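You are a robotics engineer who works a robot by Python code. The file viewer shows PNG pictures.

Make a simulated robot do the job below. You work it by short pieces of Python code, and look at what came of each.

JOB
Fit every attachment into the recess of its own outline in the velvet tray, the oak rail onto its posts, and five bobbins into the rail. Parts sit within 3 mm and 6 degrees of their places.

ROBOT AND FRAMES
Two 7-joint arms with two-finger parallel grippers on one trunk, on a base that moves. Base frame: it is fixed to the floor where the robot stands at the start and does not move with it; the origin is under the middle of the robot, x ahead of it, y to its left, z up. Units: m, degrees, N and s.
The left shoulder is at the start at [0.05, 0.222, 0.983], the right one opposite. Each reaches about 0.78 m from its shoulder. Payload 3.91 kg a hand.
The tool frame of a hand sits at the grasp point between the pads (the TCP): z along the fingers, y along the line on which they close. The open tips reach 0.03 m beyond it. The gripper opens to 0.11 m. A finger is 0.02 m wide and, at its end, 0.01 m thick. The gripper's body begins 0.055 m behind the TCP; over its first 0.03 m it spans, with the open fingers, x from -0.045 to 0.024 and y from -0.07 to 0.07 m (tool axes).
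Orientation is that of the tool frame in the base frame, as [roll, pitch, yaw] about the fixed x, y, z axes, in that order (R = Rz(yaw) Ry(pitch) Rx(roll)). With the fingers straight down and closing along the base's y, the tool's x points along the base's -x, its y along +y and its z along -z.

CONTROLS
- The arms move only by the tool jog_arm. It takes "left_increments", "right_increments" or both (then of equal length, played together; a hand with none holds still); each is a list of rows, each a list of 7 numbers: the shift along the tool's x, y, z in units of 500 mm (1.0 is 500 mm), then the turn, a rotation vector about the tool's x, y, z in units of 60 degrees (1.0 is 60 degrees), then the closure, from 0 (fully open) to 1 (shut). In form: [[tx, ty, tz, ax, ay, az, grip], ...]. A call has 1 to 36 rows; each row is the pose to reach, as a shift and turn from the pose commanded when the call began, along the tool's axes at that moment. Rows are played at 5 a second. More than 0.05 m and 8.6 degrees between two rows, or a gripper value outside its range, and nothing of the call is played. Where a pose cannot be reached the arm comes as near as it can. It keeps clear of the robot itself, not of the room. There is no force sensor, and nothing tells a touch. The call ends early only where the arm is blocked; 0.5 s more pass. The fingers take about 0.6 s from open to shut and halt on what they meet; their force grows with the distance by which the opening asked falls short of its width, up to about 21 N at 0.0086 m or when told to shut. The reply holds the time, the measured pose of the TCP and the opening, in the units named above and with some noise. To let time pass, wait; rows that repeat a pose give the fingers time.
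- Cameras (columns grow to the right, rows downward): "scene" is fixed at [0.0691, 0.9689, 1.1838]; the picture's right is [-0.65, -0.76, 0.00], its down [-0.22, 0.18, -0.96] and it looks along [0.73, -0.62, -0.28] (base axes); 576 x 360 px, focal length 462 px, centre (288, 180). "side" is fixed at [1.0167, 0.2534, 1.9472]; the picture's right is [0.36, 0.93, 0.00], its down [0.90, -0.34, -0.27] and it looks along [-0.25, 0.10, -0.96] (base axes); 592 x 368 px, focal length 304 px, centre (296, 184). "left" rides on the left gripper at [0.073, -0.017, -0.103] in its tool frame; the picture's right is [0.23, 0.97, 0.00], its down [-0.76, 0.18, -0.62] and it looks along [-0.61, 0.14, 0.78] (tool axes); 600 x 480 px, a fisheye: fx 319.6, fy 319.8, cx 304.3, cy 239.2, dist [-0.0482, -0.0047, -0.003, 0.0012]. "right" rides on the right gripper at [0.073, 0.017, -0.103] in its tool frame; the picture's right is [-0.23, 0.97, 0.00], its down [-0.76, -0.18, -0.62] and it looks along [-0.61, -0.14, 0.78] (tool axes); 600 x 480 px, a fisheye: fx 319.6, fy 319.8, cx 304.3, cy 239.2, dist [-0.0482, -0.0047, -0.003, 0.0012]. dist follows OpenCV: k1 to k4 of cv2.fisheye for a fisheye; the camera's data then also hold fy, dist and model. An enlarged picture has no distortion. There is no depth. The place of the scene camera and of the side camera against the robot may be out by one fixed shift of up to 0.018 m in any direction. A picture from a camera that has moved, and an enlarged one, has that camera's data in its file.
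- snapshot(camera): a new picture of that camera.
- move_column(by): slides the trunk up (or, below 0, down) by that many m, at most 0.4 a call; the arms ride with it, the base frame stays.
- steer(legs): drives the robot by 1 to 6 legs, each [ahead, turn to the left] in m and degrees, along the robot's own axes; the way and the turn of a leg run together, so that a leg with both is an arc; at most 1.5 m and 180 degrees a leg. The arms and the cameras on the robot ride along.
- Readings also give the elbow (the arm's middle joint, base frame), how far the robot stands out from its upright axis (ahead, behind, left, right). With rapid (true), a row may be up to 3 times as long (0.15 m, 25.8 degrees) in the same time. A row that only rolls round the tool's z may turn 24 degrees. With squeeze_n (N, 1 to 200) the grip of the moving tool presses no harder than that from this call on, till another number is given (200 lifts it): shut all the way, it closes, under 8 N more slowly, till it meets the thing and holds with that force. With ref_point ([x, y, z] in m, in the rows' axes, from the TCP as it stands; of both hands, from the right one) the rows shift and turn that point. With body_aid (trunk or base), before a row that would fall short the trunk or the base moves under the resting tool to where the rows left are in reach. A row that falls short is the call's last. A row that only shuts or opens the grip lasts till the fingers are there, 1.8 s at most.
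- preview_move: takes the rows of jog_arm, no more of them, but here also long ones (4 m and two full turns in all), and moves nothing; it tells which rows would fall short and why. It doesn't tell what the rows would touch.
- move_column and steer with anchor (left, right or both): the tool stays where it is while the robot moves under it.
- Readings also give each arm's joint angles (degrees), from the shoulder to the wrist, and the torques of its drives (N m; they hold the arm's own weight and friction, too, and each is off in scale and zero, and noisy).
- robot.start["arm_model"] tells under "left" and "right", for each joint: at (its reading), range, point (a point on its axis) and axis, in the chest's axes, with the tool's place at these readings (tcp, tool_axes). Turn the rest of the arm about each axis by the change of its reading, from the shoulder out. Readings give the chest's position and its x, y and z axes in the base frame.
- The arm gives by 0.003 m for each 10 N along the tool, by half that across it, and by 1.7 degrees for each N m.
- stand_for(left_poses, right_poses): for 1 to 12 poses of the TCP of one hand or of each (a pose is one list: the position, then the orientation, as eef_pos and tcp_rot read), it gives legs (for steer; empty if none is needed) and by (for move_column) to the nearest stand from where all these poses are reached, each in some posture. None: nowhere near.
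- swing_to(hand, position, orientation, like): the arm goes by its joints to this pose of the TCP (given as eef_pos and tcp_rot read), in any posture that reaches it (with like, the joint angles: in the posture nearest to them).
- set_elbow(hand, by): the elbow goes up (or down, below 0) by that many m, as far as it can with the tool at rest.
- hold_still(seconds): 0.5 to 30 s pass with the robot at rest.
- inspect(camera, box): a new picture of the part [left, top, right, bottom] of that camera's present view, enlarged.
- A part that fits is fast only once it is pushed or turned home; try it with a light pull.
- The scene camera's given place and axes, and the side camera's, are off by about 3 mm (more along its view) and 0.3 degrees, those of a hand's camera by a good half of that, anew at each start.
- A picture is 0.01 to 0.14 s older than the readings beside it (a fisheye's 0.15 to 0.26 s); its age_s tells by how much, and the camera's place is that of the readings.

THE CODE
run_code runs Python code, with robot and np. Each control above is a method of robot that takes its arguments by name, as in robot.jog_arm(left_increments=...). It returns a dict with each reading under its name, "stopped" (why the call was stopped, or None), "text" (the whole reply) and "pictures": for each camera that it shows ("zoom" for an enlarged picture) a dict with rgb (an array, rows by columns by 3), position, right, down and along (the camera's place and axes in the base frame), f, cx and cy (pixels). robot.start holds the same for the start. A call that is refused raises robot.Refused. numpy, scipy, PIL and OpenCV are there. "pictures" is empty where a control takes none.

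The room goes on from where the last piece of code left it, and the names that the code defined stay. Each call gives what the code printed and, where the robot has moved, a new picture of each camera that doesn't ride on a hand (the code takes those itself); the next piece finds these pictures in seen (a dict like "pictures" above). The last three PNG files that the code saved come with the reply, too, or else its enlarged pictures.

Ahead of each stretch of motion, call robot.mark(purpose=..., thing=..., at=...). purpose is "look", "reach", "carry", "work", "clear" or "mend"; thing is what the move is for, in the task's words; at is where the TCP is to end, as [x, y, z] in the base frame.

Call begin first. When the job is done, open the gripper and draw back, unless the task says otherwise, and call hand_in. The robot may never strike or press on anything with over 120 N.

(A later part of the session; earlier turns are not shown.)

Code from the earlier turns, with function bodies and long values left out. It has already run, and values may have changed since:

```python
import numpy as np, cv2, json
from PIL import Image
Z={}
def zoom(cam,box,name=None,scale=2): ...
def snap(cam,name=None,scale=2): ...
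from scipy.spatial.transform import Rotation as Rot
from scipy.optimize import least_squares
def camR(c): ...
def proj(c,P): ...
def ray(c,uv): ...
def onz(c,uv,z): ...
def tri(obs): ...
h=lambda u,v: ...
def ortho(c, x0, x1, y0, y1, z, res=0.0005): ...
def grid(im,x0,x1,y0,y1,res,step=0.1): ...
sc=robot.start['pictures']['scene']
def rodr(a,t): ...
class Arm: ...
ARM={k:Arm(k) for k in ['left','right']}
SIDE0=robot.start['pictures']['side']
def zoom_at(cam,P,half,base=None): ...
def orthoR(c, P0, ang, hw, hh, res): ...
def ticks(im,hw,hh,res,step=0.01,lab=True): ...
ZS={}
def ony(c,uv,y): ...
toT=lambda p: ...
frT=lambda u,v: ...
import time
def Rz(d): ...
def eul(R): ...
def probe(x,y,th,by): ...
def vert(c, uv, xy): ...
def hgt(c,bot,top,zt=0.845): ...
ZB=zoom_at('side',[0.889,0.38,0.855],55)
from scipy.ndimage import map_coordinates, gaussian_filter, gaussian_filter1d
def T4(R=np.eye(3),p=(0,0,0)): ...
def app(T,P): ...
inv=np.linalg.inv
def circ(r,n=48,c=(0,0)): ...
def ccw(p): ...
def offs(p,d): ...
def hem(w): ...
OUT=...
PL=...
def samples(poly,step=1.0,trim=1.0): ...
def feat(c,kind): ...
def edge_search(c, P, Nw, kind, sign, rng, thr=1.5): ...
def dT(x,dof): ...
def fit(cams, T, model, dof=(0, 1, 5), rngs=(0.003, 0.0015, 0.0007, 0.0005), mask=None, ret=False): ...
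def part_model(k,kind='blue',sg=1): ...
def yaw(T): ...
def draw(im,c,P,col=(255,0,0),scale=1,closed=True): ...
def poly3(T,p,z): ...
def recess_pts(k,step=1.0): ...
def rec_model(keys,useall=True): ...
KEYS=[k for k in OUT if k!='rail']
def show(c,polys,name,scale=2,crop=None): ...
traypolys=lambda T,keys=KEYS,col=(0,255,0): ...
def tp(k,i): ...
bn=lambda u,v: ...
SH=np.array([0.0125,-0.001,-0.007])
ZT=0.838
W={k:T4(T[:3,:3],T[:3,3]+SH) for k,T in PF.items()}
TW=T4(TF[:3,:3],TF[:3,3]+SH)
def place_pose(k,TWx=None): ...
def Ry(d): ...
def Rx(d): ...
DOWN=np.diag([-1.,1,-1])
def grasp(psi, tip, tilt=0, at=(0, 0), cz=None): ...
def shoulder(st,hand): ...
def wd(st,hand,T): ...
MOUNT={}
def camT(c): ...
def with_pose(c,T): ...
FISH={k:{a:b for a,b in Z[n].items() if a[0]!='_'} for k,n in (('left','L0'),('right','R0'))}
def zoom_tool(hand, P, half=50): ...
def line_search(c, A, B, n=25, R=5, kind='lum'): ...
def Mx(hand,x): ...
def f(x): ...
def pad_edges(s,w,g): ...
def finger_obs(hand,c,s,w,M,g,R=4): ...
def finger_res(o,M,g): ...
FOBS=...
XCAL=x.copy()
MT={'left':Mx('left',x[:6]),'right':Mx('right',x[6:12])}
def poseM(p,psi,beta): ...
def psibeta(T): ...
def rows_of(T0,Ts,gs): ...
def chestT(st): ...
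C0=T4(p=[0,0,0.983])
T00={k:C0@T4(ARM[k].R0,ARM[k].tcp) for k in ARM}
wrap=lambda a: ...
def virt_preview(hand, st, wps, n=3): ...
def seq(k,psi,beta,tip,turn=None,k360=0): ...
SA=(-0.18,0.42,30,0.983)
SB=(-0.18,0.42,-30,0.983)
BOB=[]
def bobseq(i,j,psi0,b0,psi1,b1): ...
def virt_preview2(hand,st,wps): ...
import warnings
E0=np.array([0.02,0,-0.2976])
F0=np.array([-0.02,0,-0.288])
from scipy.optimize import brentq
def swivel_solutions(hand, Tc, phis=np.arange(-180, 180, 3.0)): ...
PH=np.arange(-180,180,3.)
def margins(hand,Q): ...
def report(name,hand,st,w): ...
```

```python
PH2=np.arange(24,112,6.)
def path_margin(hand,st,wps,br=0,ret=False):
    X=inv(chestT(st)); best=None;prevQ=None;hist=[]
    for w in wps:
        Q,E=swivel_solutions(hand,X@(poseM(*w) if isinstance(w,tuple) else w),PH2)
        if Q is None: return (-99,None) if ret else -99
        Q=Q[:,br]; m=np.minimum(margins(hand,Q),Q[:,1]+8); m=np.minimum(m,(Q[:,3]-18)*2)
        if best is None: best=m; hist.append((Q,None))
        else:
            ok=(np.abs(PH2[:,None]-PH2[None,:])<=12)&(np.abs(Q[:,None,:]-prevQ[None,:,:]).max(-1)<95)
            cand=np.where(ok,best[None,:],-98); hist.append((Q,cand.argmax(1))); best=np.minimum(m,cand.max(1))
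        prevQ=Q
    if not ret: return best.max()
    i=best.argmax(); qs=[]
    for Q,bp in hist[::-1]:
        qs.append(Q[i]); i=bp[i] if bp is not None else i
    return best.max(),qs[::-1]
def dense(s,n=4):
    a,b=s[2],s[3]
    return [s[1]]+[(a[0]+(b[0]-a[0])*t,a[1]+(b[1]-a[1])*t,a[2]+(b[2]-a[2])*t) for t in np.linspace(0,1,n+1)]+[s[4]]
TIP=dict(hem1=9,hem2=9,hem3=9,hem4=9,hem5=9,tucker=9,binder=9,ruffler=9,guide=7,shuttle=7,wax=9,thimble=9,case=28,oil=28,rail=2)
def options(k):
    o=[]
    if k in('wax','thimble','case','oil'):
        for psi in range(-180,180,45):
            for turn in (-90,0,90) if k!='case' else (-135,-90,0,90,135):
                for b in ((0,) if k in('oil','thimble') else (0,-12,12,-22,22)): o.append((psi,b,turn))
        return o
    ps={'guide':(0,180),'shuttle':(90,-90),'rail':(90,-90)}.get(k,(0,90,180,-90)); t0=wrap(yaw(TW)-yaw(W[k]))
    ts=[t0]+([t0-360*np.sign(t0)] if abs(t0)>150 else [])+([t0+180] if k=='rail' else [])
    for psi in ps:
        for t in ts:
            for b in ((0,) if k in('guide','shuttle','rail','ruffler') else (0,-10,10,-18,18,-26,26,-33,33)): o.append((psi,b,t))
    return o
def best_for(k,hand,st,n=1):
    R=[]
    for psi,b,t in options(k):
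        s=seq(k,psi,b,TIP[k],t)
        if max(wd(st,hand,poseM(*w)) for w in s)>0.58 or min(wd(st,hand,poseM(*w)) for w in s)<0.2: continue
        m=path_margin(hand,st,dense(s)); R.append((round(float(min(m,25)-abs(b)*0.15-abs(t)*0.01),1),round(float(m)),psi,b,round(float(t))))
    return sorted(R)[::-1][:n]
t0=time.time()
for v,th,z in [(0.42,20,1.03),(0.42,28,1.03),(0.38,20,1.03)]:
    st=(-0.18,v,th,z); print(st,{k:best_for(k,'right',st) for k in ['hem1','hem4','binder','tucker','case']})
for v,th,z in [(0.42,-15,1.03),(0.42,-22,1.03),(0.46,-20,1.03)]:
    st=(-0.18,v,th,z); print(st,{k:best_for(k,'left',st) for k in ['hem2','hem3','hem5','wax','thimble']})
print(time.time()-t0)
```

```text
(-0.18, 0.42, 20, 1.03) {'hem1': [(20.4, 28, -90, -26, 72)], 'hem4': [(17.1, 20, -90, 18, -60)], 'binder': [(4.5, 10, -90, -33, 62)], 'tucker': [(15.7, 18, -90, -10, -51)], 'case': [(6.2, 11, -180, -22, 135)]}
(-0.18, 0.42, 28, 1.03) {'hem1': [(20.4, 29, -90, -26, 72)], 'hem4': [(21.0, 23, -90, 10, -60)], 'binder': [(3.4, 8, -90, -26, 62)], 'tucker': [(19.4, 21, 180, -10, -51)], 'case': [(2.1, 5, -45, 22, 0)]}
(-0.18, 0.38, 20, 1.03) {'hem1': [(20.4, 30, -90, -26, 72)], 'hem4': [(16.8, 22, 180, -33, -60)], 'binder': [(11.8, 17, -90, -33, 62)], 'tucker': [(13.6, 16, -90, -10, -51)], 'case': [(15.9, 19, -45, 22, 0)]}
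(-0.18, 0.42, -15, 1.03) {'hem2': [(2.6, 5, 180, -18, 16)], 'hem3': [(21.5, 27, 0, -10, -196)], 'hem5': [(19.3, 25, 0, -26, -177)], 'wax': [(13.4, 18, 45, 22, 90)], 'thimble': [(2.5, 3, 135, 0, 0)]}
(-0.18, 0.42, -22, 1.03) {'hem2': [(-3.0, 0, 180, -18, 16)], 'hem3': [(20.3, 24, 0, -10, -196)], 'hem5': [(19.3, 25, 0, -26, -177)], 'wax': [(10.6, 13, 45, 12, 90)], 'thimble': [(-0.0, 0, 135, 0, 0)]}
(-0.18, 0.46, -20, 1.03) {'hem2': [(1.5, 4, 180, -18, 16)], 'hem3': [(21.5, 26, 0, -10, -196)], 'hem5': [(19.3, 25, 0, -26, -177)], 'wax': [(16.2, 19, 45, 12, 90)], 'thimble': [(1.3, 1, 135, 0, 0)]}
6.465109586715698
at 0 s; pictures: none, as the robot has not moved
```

```python
def best_for(k,hand,st,n=1,br=0):
    R=[]
    for psi,b,t in options(k):
        s=seq(k,psi,b,TIP[k],t)
        if max(wd(st,hand,poseM(*w)) for w in s)>0.58 or min(wd(st,hand,poseM(*w)) for w in s)<0.2: continue
        m=path_margin(hand,st,dense(s),br); R.append((round(float(min(m,25)-abs(b)*0.15-abs(t)*0.01),1),round(float(m)),psi,b,round(float(t))))
    return sorted(R)[::-1][:n]
for u,v,th,z in [(-0.18,0.39,-10,1.03),(-0.18,0.39,-18,1.03),(-0.18,0.39,-18,0.983),(-0.18,0.39,-25,0.983),(-0.16,0.40,0,1.03)]:
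  for br in (0,1):
    st=(u,v,th,z); print(st,br,{k:[x[1:] for x in best_for(k,'left',st,1,br)] for k in ['hem2','hem3','hem5','wax','thimble','oil','ruffler']})
for u,v,th,z in [(-0.18,0.39,20,0.983),(-0.18,0.39,20,1.03),(-0.18,0.39,0,1.03),(-0.18,0.39,-18,1.03),(-0.16,0.40,0,1.03)]:
    st=(u,v,th,z); print('R',st,{k:[x[1:] for x in best_for(k,'right',st)] for k in ['hem1','hem4','binder','tucker','case','rail','guide','shuttle']})
for br in (0,1):
    st=(-0.18,0.39,20,1.03); print(st,br,{k:[x[1:] for x in best_for(k,'left',st,1,br)] for k in ['thimble','oil','ruffler']})
s=seq('hem2',180,-18,9,16); m,qs=path_margin('left',(-0.18,0.42,-15,1.03),dense(s),0,True); print(np.array(qs).round(0))
```

```text
(-0.18, 0.39, -10, 1.03) 0 {'hem2': [(2, 180, -26, 16)], 'hem3': [(26, 0, -10, -196)], 'hem5': [(20, 0, -33, -177)], 'wax': [(17, 45, 22, 90)], 'thimble': [(12, 135, 0, 0)], 'oil': [(-98, 135, 0, 0)], 'ruffler': [(-98, 180, 0, 73)]}
(-0.18, 0.39, -10, 1.03) 1 {'hem2': [(2, 0, 26, 16)], 'hem3': [(26, 180, 10, -196)], 'hem5': [(18, 180, 33, -177)], 'wax': [(17, -135, -22, 90)], 'thimble': [(12, 45, 0, 0)], 'oil': [(-98, 135, 0, 0)], 'ruffler': [(-98, 180, 0, 73)]}
(-0.18, 0.39, -18, 1.03) 0 {'hem2': [(2, 180, -18, 16)], 'hem3': [(23, 0, -10, -196)], 'hem5': [(24, 0, -26, -177)], 'wax': [(14, 45, 22, 90)], 'thimble': [(1, 135, 0, 0)], 'oil': [(-98, 135, 0, 0)], 'ruffler': [(-98, 180, 0, 73)]}
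(-0.18, 0.39, -18, 1.03) 1 {'hem2': [(2, 0, 18, 16)], 'hem3': [(23, 180, 10, -196)], 'hem5': [(24, 180, 26, -177)], 'wax': [(14, -135, -22, 90)], 'thimble': [(1, 45, 0, 0)], 'oil': [(-98, 135, 0, 0)], 'ruffler': [(-98, 180, 0, 73)]}
(-0.18, 0.39, -18, 0.983) 0 {'hem2': [(4, 180, -18, 16)], 'hem3': [(19, 0, -10, -196)], 'hem5': [(16, 0, -26, -177)], 'wax': [(12, 45, 22, 0)], 'thimble': [(-98, 135, 0, 0)], 'oil': [(-98, 135, 0, 0)], 'ruffler': [(-98, 180, 0, 73)]}
(-0.18, 0.39, -18, 0.983) 1 {'hem2': [(4, 0, 18, 16)], 'hem3': [(19, 180, 10, -196)], 'hem5': [(16, 180, 26, -177)], 'wax': [(12, -135, -22, 0)], 'thimble': [(-98, 135, 0, 0)], 'oil': [(-98, 135, 0, 0)], 'ruffler': [(-98, 180, 0, 73)]}
(-0.18, 0.39, -25, 0.983) 0 {'hem2': [(0, 180, -18, 16)], 'hem3': [(12, 180, 0, 164)], 'hem5': [(17, 0, -26, -177)], 'wax': [(0, 45, 22, 90)], 'thimble': [(-98, 135, 0, 0)], 'oil': [(-98, 135, 0, 0)], 'ruffler': [(-98, 180, 0, 73)]}
(-0.18, 0.39, -25, 0.983) 1 {'hem2': [(0, 0, 18, 16)], 'hem3': [(12, 0, 0, 164)], 'hem5': [(17, 180, 26, -177)], 'wax': [(0, -135, -22, 90)], 'thimble': [(-98, 135, 0, 0)], 'oil': [(-98, 135, 0, 0)], 'ruffler': [(-98, 180, 0, 73)]}
(-0.16, 0.4, 0, 1.03) 0 {'hem2': [(2, 180, -33, 16)], 'hem3': [(30, 0, -10, -196)], 'hem5': [], 'wax': [(7, 45, 22, -90)], 'thimble': [(15, 135, 0, 0)], 'oil': [(0, 135, 0, 0)], 'ruffler': [(-4, 180, 0, 73)]}
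(-0.16, 0.4, 0, 1.03) 1 {'hem2': [(2, 0, 33, 16)], 'hem3': [(30, 180, 10, -196)], 'hem5': [], 'wax': [(7, 45, 22, -90)], 'thimble': [(15, 45, 0, 0)], 'oil': [(0, 90, 0, 0)], 'ruffler': [(-4, 0, 0, 73)]}
R (-0.18, 0.39, 20, 0.983) {'hem1': [(27, -90, -26, 72)], 'hem4': [(18, 180, -33, -60)], 'binder': [(17, -90, -33, 62)], 'tucker': [(15, -90, -10, -51)], 'case': [(16, -180, -22, 135)], 'rail': [(-1, 90, 0, 90)], 'guide': [(-4, 180, 0, -60)], 'shuttle': []}
R (-0.18, 0.39, 20, 1.03) {'hem1': [(31, -90, -26, 72)], 'hem4': [(24, 180, -33, -60)], 'binder': [(16, -90, -33, 62)], 'tucker': [(17, -90, -10, -51)], 'case': [(17, -45, 22, 0)], 'rail': [(7, 90, 0, 90)], 'guide': [], 'shuttle': []}
R (-0.18, 0.39, 0, 1.03) {'hem1': [], 'hem4': [], 'binder': [], 'tucker': [(-14, 180, -10, -51)], 'case': [], 'rail': [(3, 90, 0, 90)], 'guide': [(-3, 180, 0, -60)], 'shuttle': []}
R (-0.18, 0.39, -18, 1.03) {'hem1': [], 'hem4': [], 'binder': [], 'tucker': [], 'case': [], 'rail': [(-19, 90, 0, 90)], 'guide': [(-21, 180, 0, -60)], 'shuttle': [(-3, -90, 0, 126)]}
R (-0.16, 0.4, 0, 1.03) {'hem1': [], 'hem4': [], 'binder': [], 'tucker': [(-11, 180, 0, -51)], 'case': [], 'rail': [(6, 90, 0, 90)], 'guide': [(-2, 180, 0, -60)], 'shuttle': []}
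(-0.18, 0.39, 20, 1.03) 0 {'thimble': [(-5, 135, 0, 0)], 'oil': [(-9, 135, 0, 0)], 'ruffler': [(13, 180, 0, 73)]}
(-0.18, 0.39, 20, 1.03) 1 {'thimble': [(-5, 90, 0, 0)], 'oil': [(-9, 90, 0, 0)], 'ruffler': [(13, 0, 0, 73)]}
[[  99.   30. -111.   35.  -73.   69.    2.]
 [ 106.   27. -119.   29.  -64.   75.   -2.]
 [ 118.   45. -119.   73.  -78.   72.   28.]
 [ 128.   53. -124.   99.  -82.   72.   48.]
 [ 129.   60. -118.  119.  -87.   80.   66.]
 [ 151.   56. -135.  136.  -80.   74.   83.]
 [ 142.   56. -136.  139.  -91.   70.   89.]]
at 0 s; pictures: none, as the robot has not moved
```

```python
PH2=np.arange(-72,121,6.)
def bob_poses(i,j,psi0,b0,psi1,b1,n=6):
    s=bobseq(i,j,psi0,b0,psi1,b1); A=poseM(*s[2]); B=poseM(*s[3]); out=[poseM(*s[1])]
    if b0*b1<0 and abs(psi1-psi0)>100:
        R0=A[:3,:3]; rv=np.array([0,0,-np.pi*np.sign(psi1-psi0)]); E=Rot.from_matrix(B[:3,:3]@(R0@Rot.from_rotvec(rv).as_matrix()).T).as_rotvec()
        out+=[T4(Rot.from_rotvec(E*t).as_matrix()@R0@Rot.from_rotvec(rv*t).as_matrix(),A[:3,3]+(B[:3,3]-A[:3,3])*t) for t in np.linspace(0,1,n+1)]
    else: out+=[poseM(A[:3,3]+(B[:3,3]-A[:3,3])*t,psi0+(psi1-psi0)*t,b0+(b1-b0)*t) for t in np.linspace(0,1,n+1)]
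    return out+[poseM(*s[4])]
for st in [(-0.27,0.44,0,1.03),(-0.27,0.44,0,1.10),(-0.27,0.47,0,1.03),(-0.25,0.42,-5,1.03),(-0.3,0.42,0,1.03)]:
    print(st)
    print('  R',{k:[x[1:] for x in best_for(k,'right',st)] for k in ['rail','guide','shuttle']})
    print('  L',{k:[x[1:] for x in best_for(k,'left',st)] for k in ['thimble','oil','ruffler']}, 'hem2 put',round(path_margin('left',st,seq('hem2',180,-22,9,16)[3:])))
    for hand in ('right','left'):
        res=[]
        for i in (0,2,4):
            R=[]
            for d in (-20,7,30):
                for a in [(d,45,187,-45),(d,45,-173,-45),(d+180,-45,7,45),(d+180,-45,367,45),(d,45,7,-45),(d+180,-45,187,45)]:
                    R.append((round(float(path_margin(hand,st,bob_poses(i,i,*a)))),a))
            res.append(sorted(R)[-1])
        print('  bob',hand,res)
```

```text
(-0.27, 0.44, 0, 1.03)
  R {'rail': [(7, 90, 0, 90)], 'guide': [(7, 180, 0, -60)], 'shuttle': [(17, -90, 0, 126)]}
  L {'thimble': [(5, 135, 0, 0)], 'oil': [(-1, 135, 0, 0)], 'ruffler': [(12, 180, 0, 73)]} hem2 put 37
  bob right [(-2, (210, -45, 367, 45)), (14, (210, -45, 367, 45)), (25, (210, -45, 367, 45))]
  bob left [(13, (210, -45, 7, 45)), (21, (160, -45, 7, 45)), (13, (160, -45, 7, 45))]
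(-0.27, 0.44, 0, 1.1)
  R {'rail': [(9, 90, 0, 90)], 'guide': [(8, 180, 0, -60)], 'shuttle': [(16, -90, 0, 126)]}
  L {'thimble': [(6, 135, 0, 0)], 'oil': [(1, 135, 0, 0)], 'ruffler': [(18, 180, 0, 73)]} hem2 put 37
  bob right [(-3, (210, -45, 367, 45)), (14, (210, -45, 367, 45)), (25, (210, -45, 367, 45))]
  bob left [(13, (210, -45, 7, 45)), (21, (160, -45, 7, 45)), (12, (160, -45, 7, 45))]
(-0.27, 0.47, 0, 1.03)
  R {'rail': [(13, 90, 0, 90)], 'guide': [(13, 180, 0, -60)], 'shuttle': [(17, -90, 0, 126)]}
  L {'thimble': [(-1, 135, 0, 0)], 'oil': [(-9, 135, 0, 0)], 'ruffler': [(13, 180, 0, 73)]} hem2 put 36
  bob right [(4, (210, -45, 367, 45)), (19, (210, -45, 367, 45)), (21, (210, -45, 367, 45))]
  bob left [(15, (187, -45, 7, 45)), (22, (160, -45, 7, 45)), (7, (160, -45, 7, 45))]
(-0.25, 0.42, -5, 1.03)
  R {'rail': [(-2, 90, 0, 90)], 'guide': [(-2, 180, 0, -60)], 'shuttle': [(15, -90, 0, 126)]}
  L {'thimble': [(17, 135, 0, 0)], 'oil': [(13, 135, 0, 0)], 'ruffler': [(-4, 180, 0, 73)]} hem2 put 26
  bob right [(-13, (210, -45, 367, 45)), (4, (210, -45, 367, 45)), (20, (210, -45, 367, 45))]
  bob left [(3, (210, -45, 7, 45)), (10, (210, -45, 7, 45)), (22, (160, -45, 7, 45))]
(-0.3, 0.42, 0, 1.03)
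  R {'rail': [(-1, 90, 0, 90)], 'guide': [(3, 180, 0, -60)], 'shuttle': [(20, -90, 0, 126)]}
  L {'thimble': [(7, 135, 0, 0)], 'oil': [(-1, 135, 0, 0)], 'ruffler': [(16, 180, 0, 73)]} hem2 put 39
  bob right [(-99, (210, -45, 367, 45)), (5, (210, -45, 367, 45)), (20, (210, -45, 367, 45))]
  bob left [(18, (187, -45, 7, 45)), (24, (160, -45, 7, 45)), (10, (160, -45, 7, 45))]
at 0 s; pictures: none, as the robot has not moved
```

```python
SA=(-0.178,0.39,21,1.05); SB=(-0.178,0.39,-16,1.05); SN=(-0.27,0.44,-2,1.05)
for nm,st,ks in (('A',SA,['ruffler']),('B',SB,['hem2','hem3','hem5','wax','thimble']),('N',SN,['thimble','oil','ruffler'])):
    for k in ks: print(nm,k,[x[1:] for x in best_for(k,'left',st,5,1)])
for a in [(0,-26,183.5),(0,-30,183.5),(180,26,-176.5)]:
    m,qs=path_margin('left',SB,dense(seq('hem5',a[0],a[1],9,a[2])),1,True); print('hem5',a,round(m)); 
    if qs: print(np.array(qs).round(0)[[0,-1]])
for br in (1,):
    for i in range(5):
        R=[]
        for d in (-30,-12,7,30):
            for a in [(d,45,187,-45),(d,45,-173,-45),(d+180,-45,7,45),(d+180,-45,367,45),(d,45,7,-45),(d+180,-45,187,45)]:
                R.append((round(float(path_margin('left',SN,bob_poses(i,i,*a),br))),a))
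        print(i,sorted(R)[::-1][:4])
for k in ['hem1','hem4','binder','tucker','case']: print('A',k,[x[1:] for x in best_for(k,'right',SA,5)])
for k in ['rail','guide','shuttle']: print('N',k,[x[1:] for x in best_for(k,'right',SN,4)])
```

```text
A ruffler [(12, 0, 0, 73), (12, -90, 0, 73), (9, 90, 0, 73), (-98, 180, 0, 73)]
B hem2 [(2, 0, 18, 16), (-4, 180, -26, 16), (-4, 0, 26, 16), (-8, 180, -18, 16)]
B hem3 [(25, 180, 10, -196), (24, 180, 18, -196), (18, 0, 0, 164), (20, -90, -10, -196), (18, 180, 0, -196)]
B hem5 [(26, 180, 26, -177), (21, 180, 33, -177), (-2, 0, -26, -177), (-2, 0, -33, 183), (-7, 0, -33, -177)]
B wax [(16, -135, -22, 90), (8, -135, -22, 0), (7, 45, 22, 0), (2, 0, 22, -90), (-2, 0, 22, 0)]
B thimble [(4, 45, 0, 0), (4, 0, 0, 0), (4, -45, 0, 0), (4, -90, 0, 0), (4, -135, 0, 0)]
N thimble [(8, 90, 0, 0), (8, 45, 0, 0), (8, 0, 0, 0), (8, -45, 0, 0), (8, -90, 0, 0)]
N oil [(3, 90, 0, 0), (3, 45, 0, 0), (3, 0, 0, 0), (3, -45, 0, 0), (3, -90, 0, 0)]
N ruffler [(8, 90, 0, 73), (8, 0, 0, 73), (8, -90, 0, 73), (-39, 180, 0, 73)]
hem5 (0, -26, 183.5) -98
[[  99.   16.  116.   36. -102.  -60.  140.]
 [ 113.  -50.  119.   98. -115. -101.  -27.]]
hem5 (0, -30, 183.5) -5
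[[  89.   53.  -89.   45.   88.  -59. -176.]
 [ 130.   21. -150.   94.  158.  -74.   42.]]
hem5 (180, 26, -176.5) 26
[[  95.   48. -105.   36.  102.  -60.   -1.]
 [ 114.   38. -121.   98.  132.  -84. -117.]]
0 [(11, (210, -45, 367, 45)), (11, (187, -45, 367, 45)), (11, (168, -45, 367, 45)), (11, (30, 45, -173, -45))]
1 [(15, (210, -45, 367, 45)), (15, (187, -45, 367, 45)), (15, (168, -45, 367, 45)), (15, (30, 45, -173, -45))]
2 [(19, (187, -45, 367, 45)), (19, (168, -45, 367, 45)), (19, (7, 45, -173, -45)), (19, (-12, 45, -173, -45))]
3 [(25, (-30, 45, -173, -45)), (22, (168, -45, 367, 45)), (22, (-12, 45, -173, -45)), (14, (187, -45, 367, 45))]
4 [(18, (-30, 45, -173, -45)), (14, (168, -45, 367, 45)), (14, (-12, 45, -173, -45)), (8, (150, -45, 367, 45))]
A hem1 [(33, -90, -26, 72), (33, -90, -33, 72), (-4, 90, 26, 72), (-8, 90, 33, 72)]
A hem4 [(25, 180, -26, -60), (22, 180, -33, -60), (18, -90, 18, -60), (12, -90, 26, -60), (7, -90, 33, -60)]
A binder [(18, -90, -26, 62), (14, -90, -33, 62), (1, 90, 33, 62), (-8, 90, 26, 62)]
A tucker [(19, -90, -10, -51), (16, -90, -18, -51), (13, 180, 10, -51), (12, 180, 0, -51), (12, -90, 0, -51)]
A case [(16, -45, 22, 0), (15, -45, 22, -90), (12, -45, 22, -135), (12, -180, -22, 135), (9, 135, -22, 0)]
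N rail [(5, 90, 0, 90), (5, 90, 0, -90), (5, -90, 0, -90), (-24, -90, 0, 90)]
N guide [(5, 180, 0, -60), (-98, 0, 0, -60)]
N shuttle [(18, -90, 0, 126), (-98, 90, 0, 126)]
at 0 s; pictures: none, as the robot has not moved
```

```python
ST={}
def upd(r):
    global LAST
    if 'left_eef_pos' in r:
        LAST=r
        for k in ('left','right'): ST[k]=T4(Rot.from_euler('xyz',r[k+'_tcp_rot'],degrees=True).as_matrix(),r[k+'_eef_pos'])
    return r
def brief(r,hands=('left','right')):
    print('t',r.get('time'),'stopped',r['stopped'],'base',r['robot x, y, heading'],'chest z',r['chest position'][2])
    for k in hands: print(' ',k,np.array(r[k+'_eef_pos']),'psi,beta',np.round(psibeta(ST[k]),2),'w',r[k+'_width'],'q',r[k+'_joint angles'],'elbow',r[k+'_elbow'])
upd(robot.start)
CA=chestT(SA); tgt=app(CA@inv(C0),T00['right'][:3,3])[0]
robot.mark(purpose='reach',thing='attachments at the far right of the table',at=[float(a) for a in tgt])
r=upd(robot.move_column(by=0.067)); brief(r)
x,y=CA[:2,3]; b=np.degrees(np.arctan2(y,x)); d=np.hypot(x,y); hf=SA[2]+6.9; turn=2*(hf-b); arc=d*np.radians(turn/2)/np.sin(np.radians(turn/2))
legs=[[0,float(hf-turn)],[float(arc),float(turn)]]; print(legs,x,y,hf)
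r=upd(robot.steer(legs=legs)); print(r['text']); print(toT(r['robot x, y, heading']))
```

```text
t 1.4 stopped None base [-0.0008, 0.003, 0.2] chest z 1.049
  left [0.292  0.4288 1.167 ] psi,beta [-0.   0.1] w 0.1099 q [11.1, 125.5, 16.2, 90.5, 128.8, -113.7, 10.6] elbow [0.0356, 0.46, 1.2289]
  right [0.4037 0.0047 1.2248] psi,beta [0.1 0. ] w 0.1101 q [141.7, -2.8, -104.1, 44.8, -40.8, 115.1, -127.6] elbow [0.2381, -0.1875, 1.2813]
[[0, 41.679214301286756], [0.39844473444697087, -13.779214301286757]] 0.32643582599104637 0.22679100603991656 27.9
time: 6.0
left_eef_pos: [0.3861, 0.7354, 1.1652]
left_tcp_rot: [179.9, 0.0, -152.6]
left_width: 0.1099
left_joint angles: [11.0, 125.7, 16.3, 90.3, 128.9, -113.8, 10.5]
left_joint torques: [3.56, 8.22, 4.7, -2.87, 0.13, 0.16, -0.01]
left_elbow: [0.1405, 0.6457, 1.2282]
right_eef_pos: [0.6786, 0.4108, 1.226]
right_tcp_rot: [180.0, 0.0, -152.5]
right_width: 0.1101
right_joint angles: [141.7, -2.9, -104.1, 44.6, -40.8, 115.2, -127.8]
right_joint torques: [10.42, 3.98, 2.22, -5.18, 0.1, 0.02, -0.19]
right_elbow: [0.6179, 0.163, 1.2792]
trunk travel left (down, up): [-0.292, 0.19]
robot x, y, heading: [0.3275, 0.2187, 27.5]
stands out: [0.451, 0.293, 0.527, 0.293]
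chest position: [0.3221, 0.2212, 1.0493]
chest axes: [[0.8879, 0.4601, -0.0003], [-0.4601, 0.8879, 0.0], [0.0002, 0.0001, 1.0]]
[-0.1779  0.3818]
at 6 s; pictures: scene, side
```

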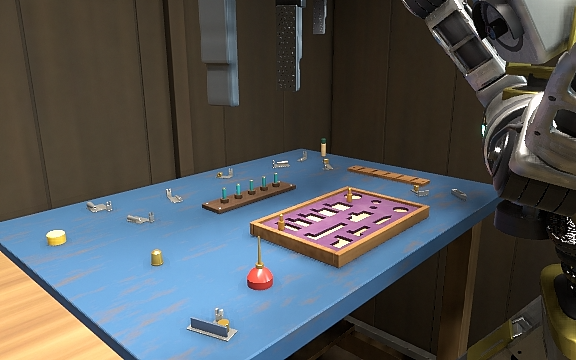

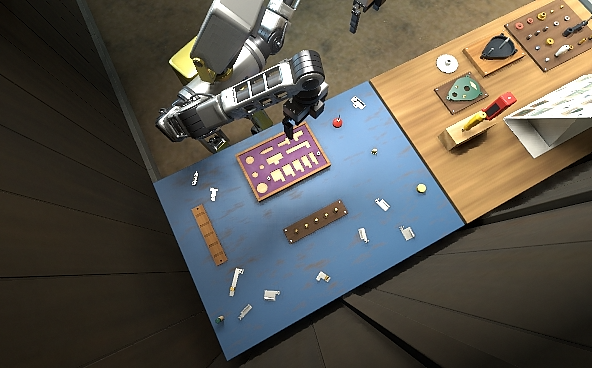

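```python
a=snap('right'); b=snap('left'); Z['R1']=a; Z['L1']=b
Image.fromarray(np.hstack([a['rgb'],b['rgb']])).save('t.png')
zoom('scene',[420,120,576,360],'gap',1.5)
for k,c in (('right',a),('left',b)): print(k,inv(ST[k])@camT(c))
```

```text
right [[-0.2295 -0.7611 -0.6067  0.0717]
 [ 0.9733 -0.1787 -0.144   0.0163]
 [ 0.0012 -0.6236  0.7818 -0.1023]
 [ 0.      0.      0.      1.    ]]
left [[ 0.2281 -0.7615 -0.6068  0.0732]
 [ 0.9736  0.1792  0.1411 -0.0154]
 [ 0.0013 -0.6229  0.7823 -0.104 ]
 [ 0.      0.      0.      1.    ]]
at 6 s; pictures: t.png, gap.png
```

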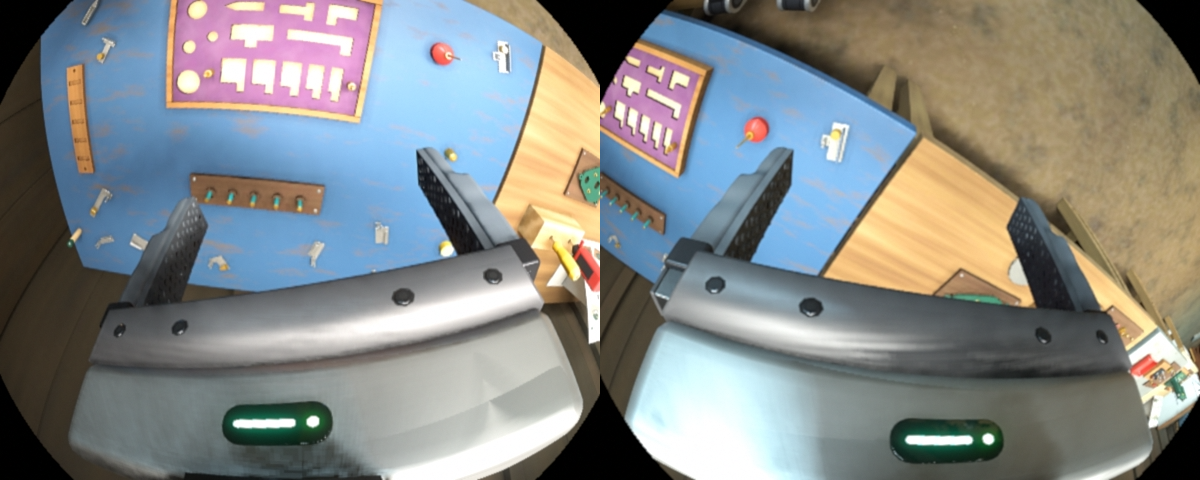

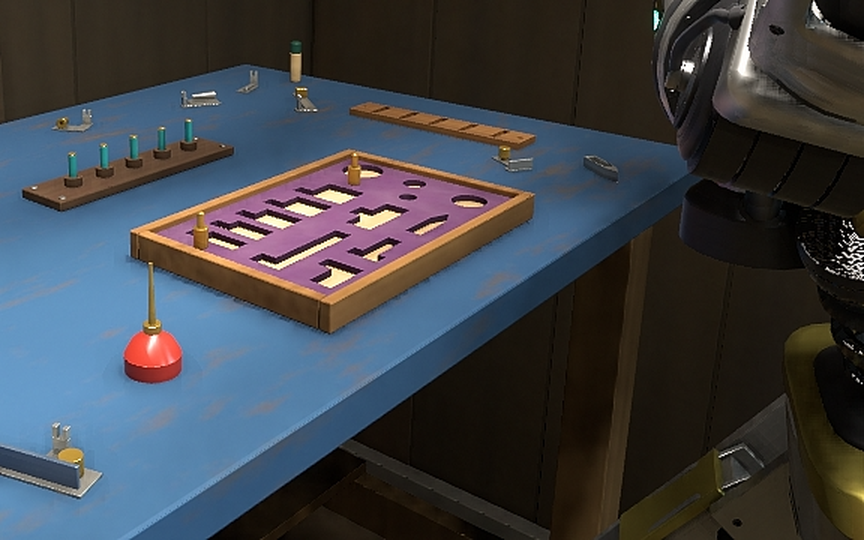

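```python
MS={k:[MOUNT[k]] for k in MOUNT}
def avgT(Ts,w=None): return T4(Rot.from_matrix([T[:3,:3] for T in Ts]).mean(w).as_matrix(),np.average([T[:3,3] for T in Ts],0,w))
def toolmeas(hand,c):
    MS[hand].append(inv(ST[hand])@camT(c)); M=avgT(MS[hand]+[T4(MOUNT[hand][:3,:3],[0.0728,0.0168*(-1 if hand=='left' else 1),-0.103])]*3)
    return avgT([ST[hand],camT(c)@inv(M)])
VIEWS=[]
def newview(hand,name,Tt=None):
    if Tt is None:
        c=robot.snapshot(camera=hand)['pictures'][hand]; Tt=toolmeas(hand,c)
    else: c=None
    v=dict(hand=hand,name=name,Tm=Tt,T=Tt.copy(),obs=[],full=c,z=[]); return v
def vcam(v,c): return with_pose(c,v['T']@MT[v['hand']])
def vzoom(v,P,pad=12,minh=50):
    uv=proj(vcam(v,FISH[v['hand']]),P); lo=uv.min(0)-pad; hi=uv.max(0)+pad; half=int(min(240,max(minh,np.ceil((hi-lo).max()/2)))); m=(lo+hi)/2
    u=int(round(np.clip(m[0],half,600-half))); w=int(round(np.clip(m[1],half,480-half)))
    c=robot.inspect(camera=v['hand'],box=[u-half,w-half,u+half,w+half])['pictures']['zoom']; v['z'].append(c); return c
def boxes(w,both=True):
    B=[((-0.045,-0.075,-0.13),(0.0265,0.075,-0.054))]
    for s in (-1,1):
        for z0,z1,t,a in ((0.008,0.031,0.011,0.011),(-0.043,0.008,0.016,0.011),(-0.056,-0.043,0.02,0.015)):
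            y=sorted((s*(w/2-0.0005),s*(w/2+t))); B.append(((-a,y[0],z0),(a,y[1],z1)))
    return np.array(B)
def vis_mask(v,w):
    def m(c,P):
        Ti=inv(v['T']); o=app(Ti,c['position'])[0]; d=app(Ti,P)-o; ok=np.ones(len(P),bool)
        for lo,hi in boxes(w):
            t0=(lo-0.0007-o)/d; t1=(hi+0.0007-o)/d; tn=np.minimum(t0,t1).max(1); tf=np.maximum(t0,t1).min(1)
            ok&=~((tn<tf)&(tn<1)&(tf>0))
        return ok
    return m
def add_obs(v,obj,D,res,nmax=120):
    i0=0
    for c,P,q,n2,s_,N in D:
        r=res[i0:i0+len(P)]; i0+=len(P); idx=np.where(np.abs(r)<0.35)[0]
        if len(idx)>nmax: idx=idx[np.linspace(0,len(idx)-1,nmax).astype(int)]
        if len(idx): v['obs'].append(dict(obj=obj,c={k:c[k] for k in ('f','cx','cy')},P=P[idx],q=q[idx],n=n2[idx],s=s_[idx],N=N[idx]))
def coarse(c,T,model,mask=None,R=0.006,step=0.0005):
    # grid search of the in-plane shift that maximises the edge contrast
    P,N,kind,sg=model(c,T); ok=np.ones(len(P),bool) if mask is None else mask(c,app(T,P)); sg=np.broadcast_to(sg,(len(P),))
    idx=np.where(ok)[0]; idx=idx[np.linspace(0,len(idx)-1,min(len(idx),400)).astype(int)]; P,N,sg=P[idx],N[idx],sg[idx]; F=feat(c,kind); best=(-1e9,None)
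    for dx in np.arange(-R,R+1e-9,step):
        for dy in np.arange(-R,R+1e-9,step):
            a=proj(c,app(T,P+[dx,dy,0]+N*0.0006))-0.5; b=proj(c,app(T,P+[dx,dy,0]-N*0.0006))-0.5
            g=map_coordinates(F,[a[:,1],a[:,0]],order=1,mode='nearest')-map_coordinates(F,[b[:,1],b[:,0]],order=1,mode='nearest')
            g=np.where(sg==0,np.abs(g),g*sg); sc_=np.sum(np.tanh(g/30))
            if sc_>best[0]: best=(sc_,(dx,dy,0))
    return T@T4(p=best[1])
DONE=[]
def see_tray(v,w,groups=None,dof=(0,1,2,3,4,5),mask=None,R=0.006):
    free=[k for k in KEYS if k not in DONE]
    groups=groups or [free]; cams=[vcam(v,vzoom(v,np.vstack([poly3(TW,OUT[k]+PL[k],0) for k in g]))) for g in groups]
    mdl=rec_model(free); mk=mask or vis_mask(v,w)
    T=coarse(cams[0],TW,mdl,mk,R)
    T,info=fit(cams,T,mdl,dof=(0,1,2,5),rngs=(0.0015,0.001),mask=mk)
    T,info,D,res=fit(cams,T,mdl,dof=dof,rngs=(0.0008,0.0006),mask=mk,ret=True); add_obs(v,'tray',D,res,200)
    d=inv(TW)@T; print(v['name'],'tray',(d[:3,3]*1000).round(2),np.degrees(Rot.from_matrix(d[:3,:3]).as_rotvec()).round(2),info)
    return T,cams
def see_part(v,k,w,dof=None,R=0.007):
    c=vcam(v,vzoom(v,np.vstack([poly3(W[k],OUT[k],0),poly3(W[k],OUT[k],20)]))); mk=vis_mask(v,w); mdl=part_model(k)
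    T=coarse(c,W[k],mdl,mk,R)
    T,info,D,res=fit(c,T,mdl,dof=dof or ((0,1,5) if len(OUT[k])<20 else (0,1)),rngs=(0.0015,0.001,0.0006),mask=mk,ret=True); add_obs(v,k,D,res,60)
    print(v['name'],k,((T[:3,3]-W[k][:3,3])*1000).round(2),round(wrap(yaw(T)-yaw(W[k])),2),info)
    return T,c
vR=newview('right','R1'); vL=newview('left','L1')
T,cr=see_tray(vR,0.11,[['hem1','hem2','hem3','tucker','binder','guide'],['hem4','hem5','oil','wax','shuttle','ruffler']])
T2,cl=see_tray(vL,0.11)
tiles=[show(cr[0],traypolys(T),None,0.7),show(cl[0],traypolys(T2),None,0.7)]
for k in ['tucker','hem1','binder','hem2','hem3','guide','ruffler']:
    T,c=see_part(vR,k,0.11); tiles.append(show(c,[(poly3(T,OUT[k],1.6),(255,0,0))],None,0.7))
T,c=see_part(vL,'ruffler',0.11); tiles.append(show(c,[(poly3(T,OUT['ruffler'],1.6),(255,0,0))],None,0.7))
Image.fromarray(np.vstack([np.hstack(tiles[:5]),np.hstack(tiles[5:10])])).save('t.png')
```

```text
R1 tray [ 0.02 -0.78  1.98] [ 0.41 -0.06  0.06] n=1574 inl=77% med=0.10mm
L1 tray [-0.24  0.63  3.13] [ 0.02  0.03 -0.01] n=1711 inl=79% med=0.15mm
R1 tucker [ 1.69 -1.74  0.  ] -0.16 n=202 inl=81% med=0.08mm
R1 hem1 [ 2.78 -1.74  0.  ] 0.17 n=120 inl=94% med=0.05mm
R1 binder [ 1.94 -0.59  0.  ] 0.06 n=122 inl=88% med=0.06mm
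R1 hem2 [1.1  0.35 0.  ] 0.24 n=129 inl=98% med=0.13mm
R1 hem3 [0.8  0.11 0.  ] -0.05 n=136 inl=94% med=0.04mm
R1 guide [-0.39 -1.42  0.  ] -0.0 n=121 inl=74% med=0.07mm
R1 ruffler [0.56 0.05 0.  ] 0.15 n=164 inl=65% med=0.11mm
L1 ruffler [ 1.46 -0.21  0.  ] 0.18 n=175 inl=98% med=0.04mm
at 6 s; pictures: none, as the robot has not moved
```

View /workdir/runs/start0/t.png

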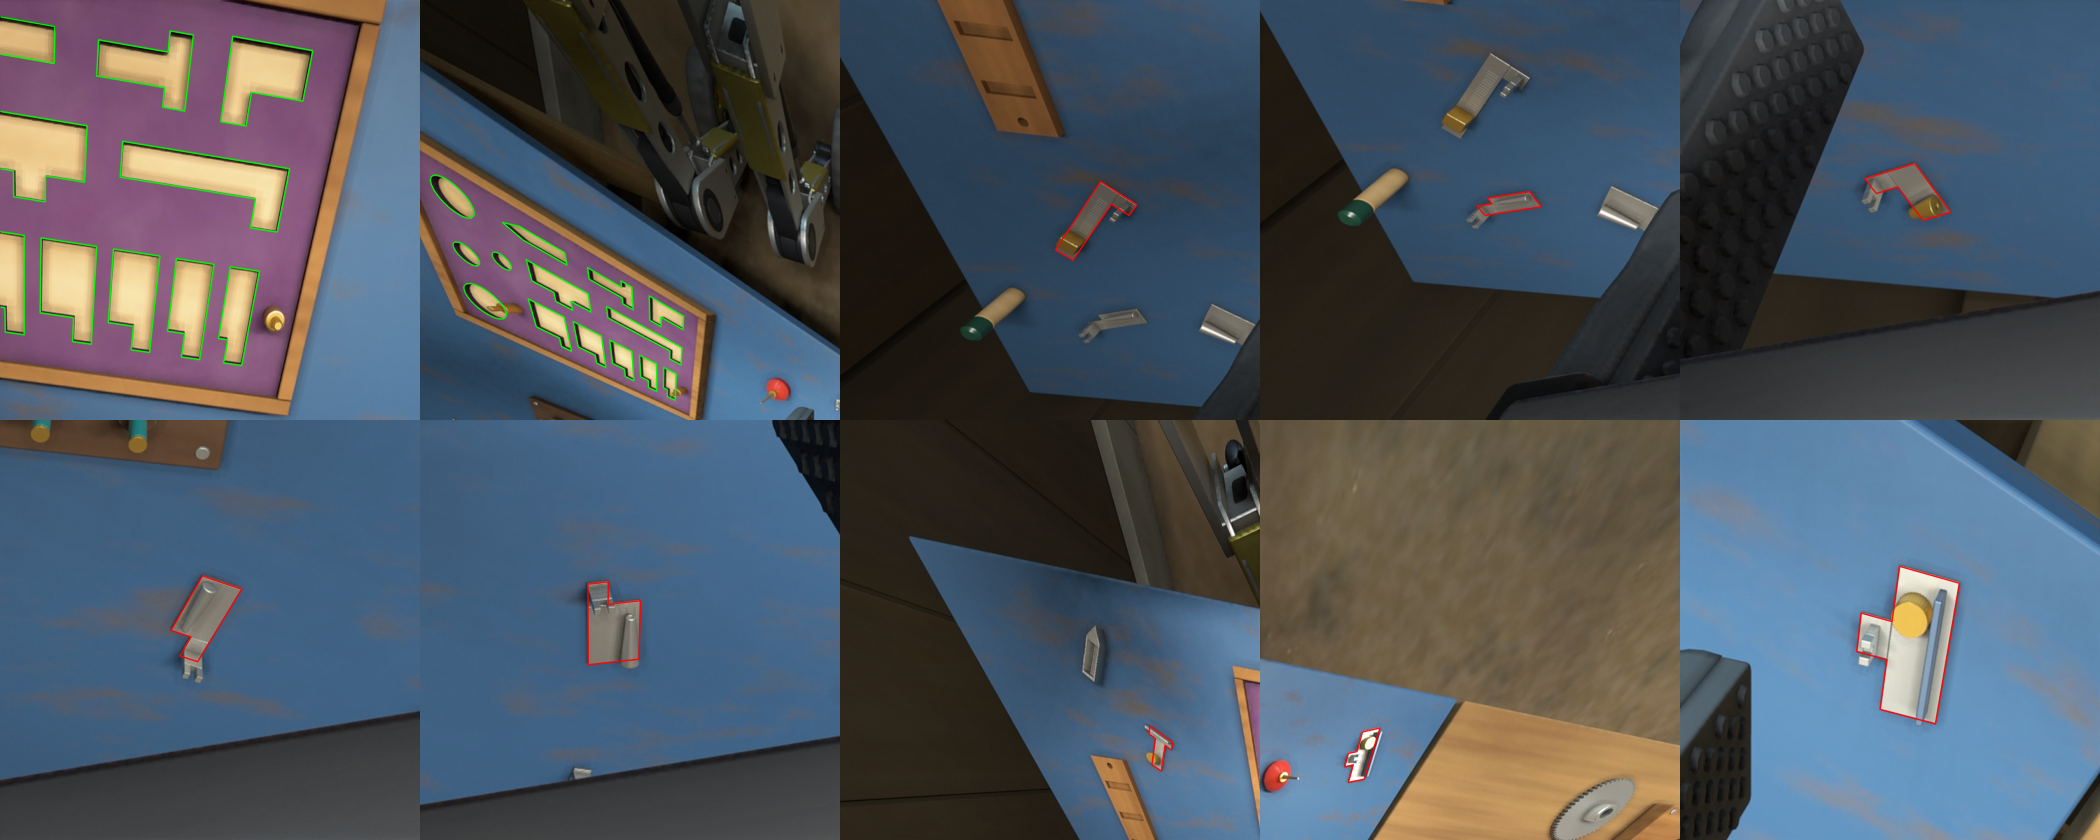

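```python
def X6(x): return T4(Rot.from_rotvec(np.radians(x[3:6])).as_matrix(),np.array(x[:3])/1000)
FIX={'side':dict(hand=None,name='side',Tm=T4(camR(SIDE0),SIDE0['position']+SH),obs=[]),'scene':dict(hand=None,name='scene',Tm=T4(camR(sc),sc['position']+SH),obs=[])}
for v in FIX.values(): v['T']=v['Tm'].copy()
fcam=lambda n,c:with_pose(c,FIX[n]['T'])
T,info,D,res=fit(fcam('side',Z['tray6']),TW,rec_model(KEYS),rngs=(0.001,0.0008),ret=True); add_obs(FIX['side'],'tray',D,res,200)
for k in KEYS:
    T,info,D,res=fit(fcam('side',ZS[k]),W[k],part_model(k),dof=(0,1,5) if len(OUT[k])<20 else (0,1),rngs=(0.001,0.0008),ret=True); add_obs(FIX['side'],k,D,res,60)
# start views
for hand,nm,cs in (('right','R0',[Z['R_tray0'],Z['R_sh0']]),):
    v=newview(hand,nm,T00[hand].copy()); c=vcam(v,cs[0]); mk=vis_mask(v,0.11); mdl=rec_model(KEYS)
    T=coarse(c,TW,mdl,mk); T,info,D,res=fit(c,T,mdl,dof=(0,1,2,5),rngs=(0.0015,0.001,0.001),mask=mk,ret=True); add_obs(v,'tray',D,res,200); print(info)
    c=vcam(v,cs[1]); T=coarse(c,W['guide'],part_model('guide'),mk); T,info,D,res=fit(c,T,part_model('guide'),rngs=(0.0015,0.001),mask=mk,ret=True); add_obs(v,'guide',D,res,60); print(info)
    VIEWS.append(v)
VIEWS+=[vR,vL]
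G3=XCAL[12:15].copy(); XM={'left':XCAL[:6].copy(),'right':np.array([1.0,0.6,-0.83,0.03,-0.01,0.01])}
W0={k:W[k].copy() for k in W}   # table poses of the parts as found
def BA(verbose=True):
    global TW,ZT,G3
    vs=VIEWS+[v for v in FIX.values() if v['obs']]; parts=sorted({o['obj'] for v in vs for o in v['obs']}-{'tray'})
    def unpack(x):
        M={'left':Mx('left',XM['left']+x[0:6]),'right':Mx('right',XM['right']+x[6:12])}; g=G3+x[12:15]
        O={'tray':T4(Rz(x[18]))@T4(TW[:3,:3])}; O['tray'][:3,3]=TW[:3,3]+x[15:18]/1000; zt=ZT+x[19]/1000
        for i,k in enumerate(parts):
            a=x[20+3*i:23+3*i]; O[k]=T4(Rz(a[2])@W0[k][:3,:3],np.r_[W0[k][:2,3]+a[:2]/1000,zt])
        n=20+3*len(parts); Tv=[v['T']@X6(x[n+6*i:n+6*i+6]) for i,v in enumerate(vs)]
        return M,g,O,zt,Tv
    def f(x,sep=False):
        M,g,O,zt,Tv=unpack(x); r=[];rep=[]
        for v,T in zip(vs,Tv):
            Tc=T@M[v['hand']] if v['hand'] else T
            for o in v['obs']:
                e=np.sum((proj(with_pose(o['c'],Tc),app(O[o['obj']],o['P']))-o['q'])*o['n'],1)/o['s']
                r.append(e/0.12*np.sqrt(min(1,(30 if o['obj']=='tray' else 10)/len(e)))); rep.append((v['name'],o['obj'],round(float(np.sqrt(np.mean(e**2))),2)))
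            d=inv(v['Tm'])@T; r.append(d[:3,3]*1000/(0.4 if v['hand'] else 10)); r.append(np.degrees(Rot.from_matrix(d[:3,:3]).as_rotvec())/(0.07 if v['hand'] else 0.3))
        for o in FOBS: r.append(finger_res(o,M[o['hand']],g)/1.0*np.sqrt(1/len(o['t']))*(1.5 if o['i']==2 else 1))
        for hnd,xx in (('left',x[:6]),('right',x[6:12])): r.append((XM[hnd]+xx)/[1.5,1.5,1.5,0.2,0.2,0.2])
        r.append((g-[0.6,0,0])/0.3); r.append(x[22:20+3*len(parts):3]/5); r.append([((O['tray'][2,3]-zt)*1000-18)/1.0])
        return rep if sep else np.concatenate(r)
    n=20+3*len(parts)+6*len(vs); r=least_squares(f,np.zeros(n),loss='soft_l1',f_scale=2,max_nfev=15); x=r.x
    rep=f(x,True); sd=np.sqrt(np.diag(np.linalg.inv(r.jac.T@r.jac)))
    M,g,O,zt,Tv=unpack(x); XM['left']+=x[:6]; XM['right']+=x[6:12]; MT.update(M); G3=g; TW=O['tray']; ZT=zt
    for k in parts:
        W0[k]=O[k]
        if k not in DONE: W[k]=O[k].copy()
    for v,T in zip(vs,Tv): v['T']=T
    if verbose:
        print('mount L',XM['left'].round(2),'R',XM['right'].round(2),'g',G3.round(2),'sd',sd[:12].round(2))
        print('tray',TW[:3,3],round(yaw(TW),2),'ZT',round(ZT,5),'velvet over table',round((TW[2,3]-ZT)*1000,2),'sd',sd[15:20].round(2),'worst',sorted(rep,key=lambda a:-a[2])[:3])
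BA()
for v in VIEWS+[FIX['side']]:
    d=inv(v['Tm'])@v['T']; print(v['name'],(d[:3,3]*1000).round(2),np.degrees(Rot.from_matrix(d[:3,:3]).as_rotvec()).round(2))
```

```text
n=1190 inl=84% med=0.12mm
n=116 inl=98% med=0.07mm
mount L [-0.17 -1.66  1.94 -0.02 -0.08 -0.05] R [ 0.66  0.85 -1.14  0.08 -0.09  0.07] g [ 0.69 -0.03 -0.21] sd [0.33 0.21 0.6  0.07 0.07 0.05 0.32 0.18 0.61 0.05 0.06 0.05]
tray [0.6445 0.3475 0.8589] 6.76 ZT 0.83951 velvet over table 19.4 sd [0.39 0.28 0.66 0.05 0.67] worst [('R1', 'ruffler', 0.24), ('side', 'ruffler', 0.22), ('side', 'guide', 0.21)]
R0 [-0.28  0.08 -0.18] [-0.06 -0.    0.04]
R1 [0.13 0.14 0.28] [-0.07  0.01  0.03]
L1 [ 0.15 -0.09 -0.09] [-0.05 -0.    0.02]
side [ 3.06 -2.07 -1.06] [-0.05 -0.18  0.13]
at 6 s; pictures: none, as the robot has not moved
```

```python
CMD={'right':vR['T'].copy(),'left':vL['T'].copy()}; GR={'left':0.0,'right':0.0}; PSI={'left':27.5,'right':27.5}
gval=lambda w:float(np.clip(1-w/0.11,0,1))
sstep=lambda t:np.clip(t,0,1)**2*(3-2*np.clip(t,0,1))
def timing(fn,vmax=0.04,wmax=8.0,acc=2,dec=3,nmin=3):
    s=np.linspace(0,1,301); Ts=[fn(a) for a in s]
    dp=np.linalg.norm(np.diff([T[:3,3] for T in Ts],axis=0),axis=1); Rs=Rot.from_matrix([T[:3,:3] for T in Ts]); dr=np.degrees((Rs[:-1].inv()*Rs[1:]).magnitude())
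    m=np.r_[0,np.cumsum(np.maximum(np.maximum(dp/vmax,dr/wmax),1e-9))]; n=nmin
    while True:
        i=np.arange(n); w=np.minimum(1,np.minimum((i+0.7)/acc,(n-i-0.4)/dec))
        if w.sum()>=m[-1]: break
        n+=1
    return np.interp(np.cumsum(w)/w.sum()*m[-1],m,s)
def bez(C,s):
    from math import comb
    n=len(C)-1; return sum(comb(n,i)*(1-s)**(n-i)*s**i*np.array(c) for i,c in enumerate(C))
def arc(hand,T1,psi1=None,up0=0.06,up1=0.04,via=(),r0=0.05,r1=0.95,roll=0,T0=None,psi0=None,**kw):
    # smooth path from the commanded pose to T1; psi1: unwrapped end yaw
    T0=CMD[hand] if T0 is None else T0; a0,b0=psibeta(T0); a1,b1=psibeta(T1); ref=PSI[hand] if psi0 is None else psi0; a0=ref+wrap(a0-ref)
    a1=a0+wrap(a1-a0) if psi1 is None else psi1+wrap(a1-psi1)
    z=np.array([0,0,1.]); u0=up0*z if np.isscalar(up0) else np.array(up0); u1=up1*z if np.isscalar(up1) else np.array(up1)
    C=[T0[:3,3],T0[:3,3]+u0]+[np.array(v) for v in via]+[T1[:3,3]+u1,T1[:3,3]]
    E0_=Rot.from_matrix(poseM([0,0,0],a0,b0)[:3,:3].T@T0[:3,:3]).as_rotvec(); E1_=Rot.from_matrix(poseM([0,0,0],a1,b1)[:3,:3].T@T1[:3,:3]).as_rotvec()
    if roll: rv=np.array([0,0,-np.radians(roll)]); E=Rot.from_matrix(T1[:3,:3]@(T0[:3,:3]@Rot.from_rotvec(rv).as_matrix()).T).as_rotvec()
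    def fn(s):
        t=np.clip((s-r0)/(r1-r0),0,1); t=0.5*t+0.5*sstep(t)
        if roll: return T4(Rot.from_rotvec(E*t).as_matrix()@T0[:3,:3]@Rot.from_rotvec(rv*t).as_matrix(),bez(C,s))
        T=poseM(bez(C,s),a0+(a1-a0)*t,b0+(b1-b0)*t); T[:3,:3]=T[:3,:3]@Rot.from_rotvec(E0_*(1-t)+E1_*t).as_matrix(); return T
    return [fn(s) for s in timing(fn,**kw)]
def line(T0,T1,ts):
    rv=Rot.from_matrix(T1[:3,:3]@T0[:3,:3].T).as_rotvec(); return [T4(Rot.from_rotvec(rv*t).as_matrix()@T0[:3,:3],T0[:3,3]+(T1[:3,3]-T0[:3,3])*t) for t in ts]
def lift(T,dz): T=T.copy(); T[2,3]+=dz; return T
def ramp(g0,g1,n,a=0.0,b=0.7): return list(g0+(g1-g0)*np.clip(((np.arange(n)+1)/n-a)/(b-a),0,1))
def prev(hand,Ts):
    if len(Ts)>36: Ts=[Ts[int(round(i))] for i in np.linspace(0,len(Ts)-1,36)]
    return robot.preview_move(**{hand+'_increments':rows_of(CMD[hand],Ts,[GR[hand]]*len(Ts))})['text']
LOG=[]
def go(plans,gain=0.3,**kw):
    # plans: {hand:(poses,grips)}
    n=max(len(p[0]) for p in plans.values()); plans={k:(list(T)+[T[-1]]*(n-len(T)),list(g)+[g[-1]]*(n-len(g))) for k,(T,g) in plans.items()}
    for i in range(0,n,36):
        args={k+'_increments':rows_of(CMD[k],T[i:i+36],g[i:i+36]) for k,(T,g) in plans.items()}
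        r=upd(robot.jog_arm(**args,**kw))
        for k,(T,g) in plans.items():
            for X in T[i:i+36]: PSI[k]+=wrap(psibeta(X)[0]-PSI[k])
            CMD[k]=T[i:i+36][-1].copy(); GR[k]=g[i:i+36][-1]
            e=(ST[k][:3,3]-CMD[k][:3,3])*1000; a=np.degrees(Rot.from_matrix(ST[k][:3,:3]@CMD[k][:3,:3].T).as_rotvec()); LOG.append((k,e,a))
            print('  %s t=%.1f err'%(k,r['time']),e.round(1),a.round(2),'w',r[k+'_width'],'q',np.round(r[k+'_joint angles']).astype(int),'elb',np.round(r[k+'_elbow'],2),'cz',r['chest position'][2])
        if r['stopped'] or 'short' in r['text'] or 'block' in r['text']: print('STOPPED',r['stopped'],'\n',r['text']); break
    return r
HGT=dict(hem1=21,hem2=21,hem3=21,hem4=21,hem5=21,tucker=21,binder=21,ruffler=21,guide=15,shuttle=11,wax=18,thimble=24,case=55,oil=77,rail=8)
def obstacles(skip=()):
    O=[]
    for k in W:
        if k in skip: continue
        P=samples(OUT[k],4)[0]
        if k=='oil': O+=[poly3(W[k],P,12),poly3(W[k],circ(3,4),77),poly3(W[k],circ(8,6),33)]
        else: O.append(poly3(W[k],P,HGT[k]))
    O.append(poly3(TW,samples(ccw([(100,152),(-105,152),(-105,-152),(100,-152)]),6)[0],6))
    O+=[poly3(TW,circ(4,4,(45,v)),30) for v in (127.7,-79.7)]
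    O+=[np.array([b+[0,0,0.034]]) for i,b in enumerate(BOB) if 'bob%d'%i not in skip and 'bob%d'%i not in DONE]
    return np.vstack(O)
def hand_pts(hand,w):
    P=[]
    for lo,hi in list(boxes(w))+[np.array([(0.045,-0.04,-0.14),(0.1,0.04,-0.088)])]:
        ax=[np.linspace(a,b,max(2,int((b-a)/0.012)+1)) for a,b in zip(lo,hi)]; P.append(np.stack(np.meshgrid(*ax),-1).reshape(-1,3))
    return np.vstack(P)
from scipy.spatial import cKDTree
def clearance(hand,Ts,w,held=None,G=None,skip=(),rad=0.012):
    O=obstacles(tuple(skip)+((held,) if held else ())); tr=cKDTree(O[:,:2]); P=hand_pts(hand,w)
    if held in OUT: P=np.vstack([P,poly3(inv(G),samples(OUT[held],5)[0],0)])
    out=[]
    for T in Ts:
        Q=app(T,P); Q=Q[Q[:,2]<ZT+0.15]; m=150
        if len(Q):
            m=(Q[:,2].min()-ZT)*1000
            for q,idx in zip(Q,tr.query_ball_point(Q[:,:2],rad)):
                if idx: m=min(m,(q[2]-O[idx,2].max())*1000)
        out.append(int(m))
    return out
BOB=[np.r_[b[:2],ZT+0.008] for b in BOB]; W['rail'][2,3]=ZT
for k in W: W[k][2,3]=ZT
k='tucker'; G=grasp(180,9); A=W[k]@G; H=lift(A,0.035); B=place_pose(k)@G
P1=arc('right',H,-122,up0=0,up1=0.08); print(len(P1),clearance('right',P1,0.03))
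P2=arc('right',lift(B,0.016),None,T0=A,psi0=-122,up0=0.10,up1=0.07); print(len(P2),clearance('right',P2,0.01,k,G))
print(prev('right',P1)); print(prev('right',P1[::2]+[A]+P2+[B]))
```

```text
22 [150, 150, 150, 150, 150, 150, 150, 150, 150, 150, 150, 150, 150, 150, 150, 141, 123, 83, 63, 44, 29, 22]
17 [12, 35, 50, 60, 67, 72, 76, 78, 53, 53, 51, 74, 69, 61, 50, 37, 29]
every row is in reach
every row is in reach
at 6 s; pictures: scene, side
```

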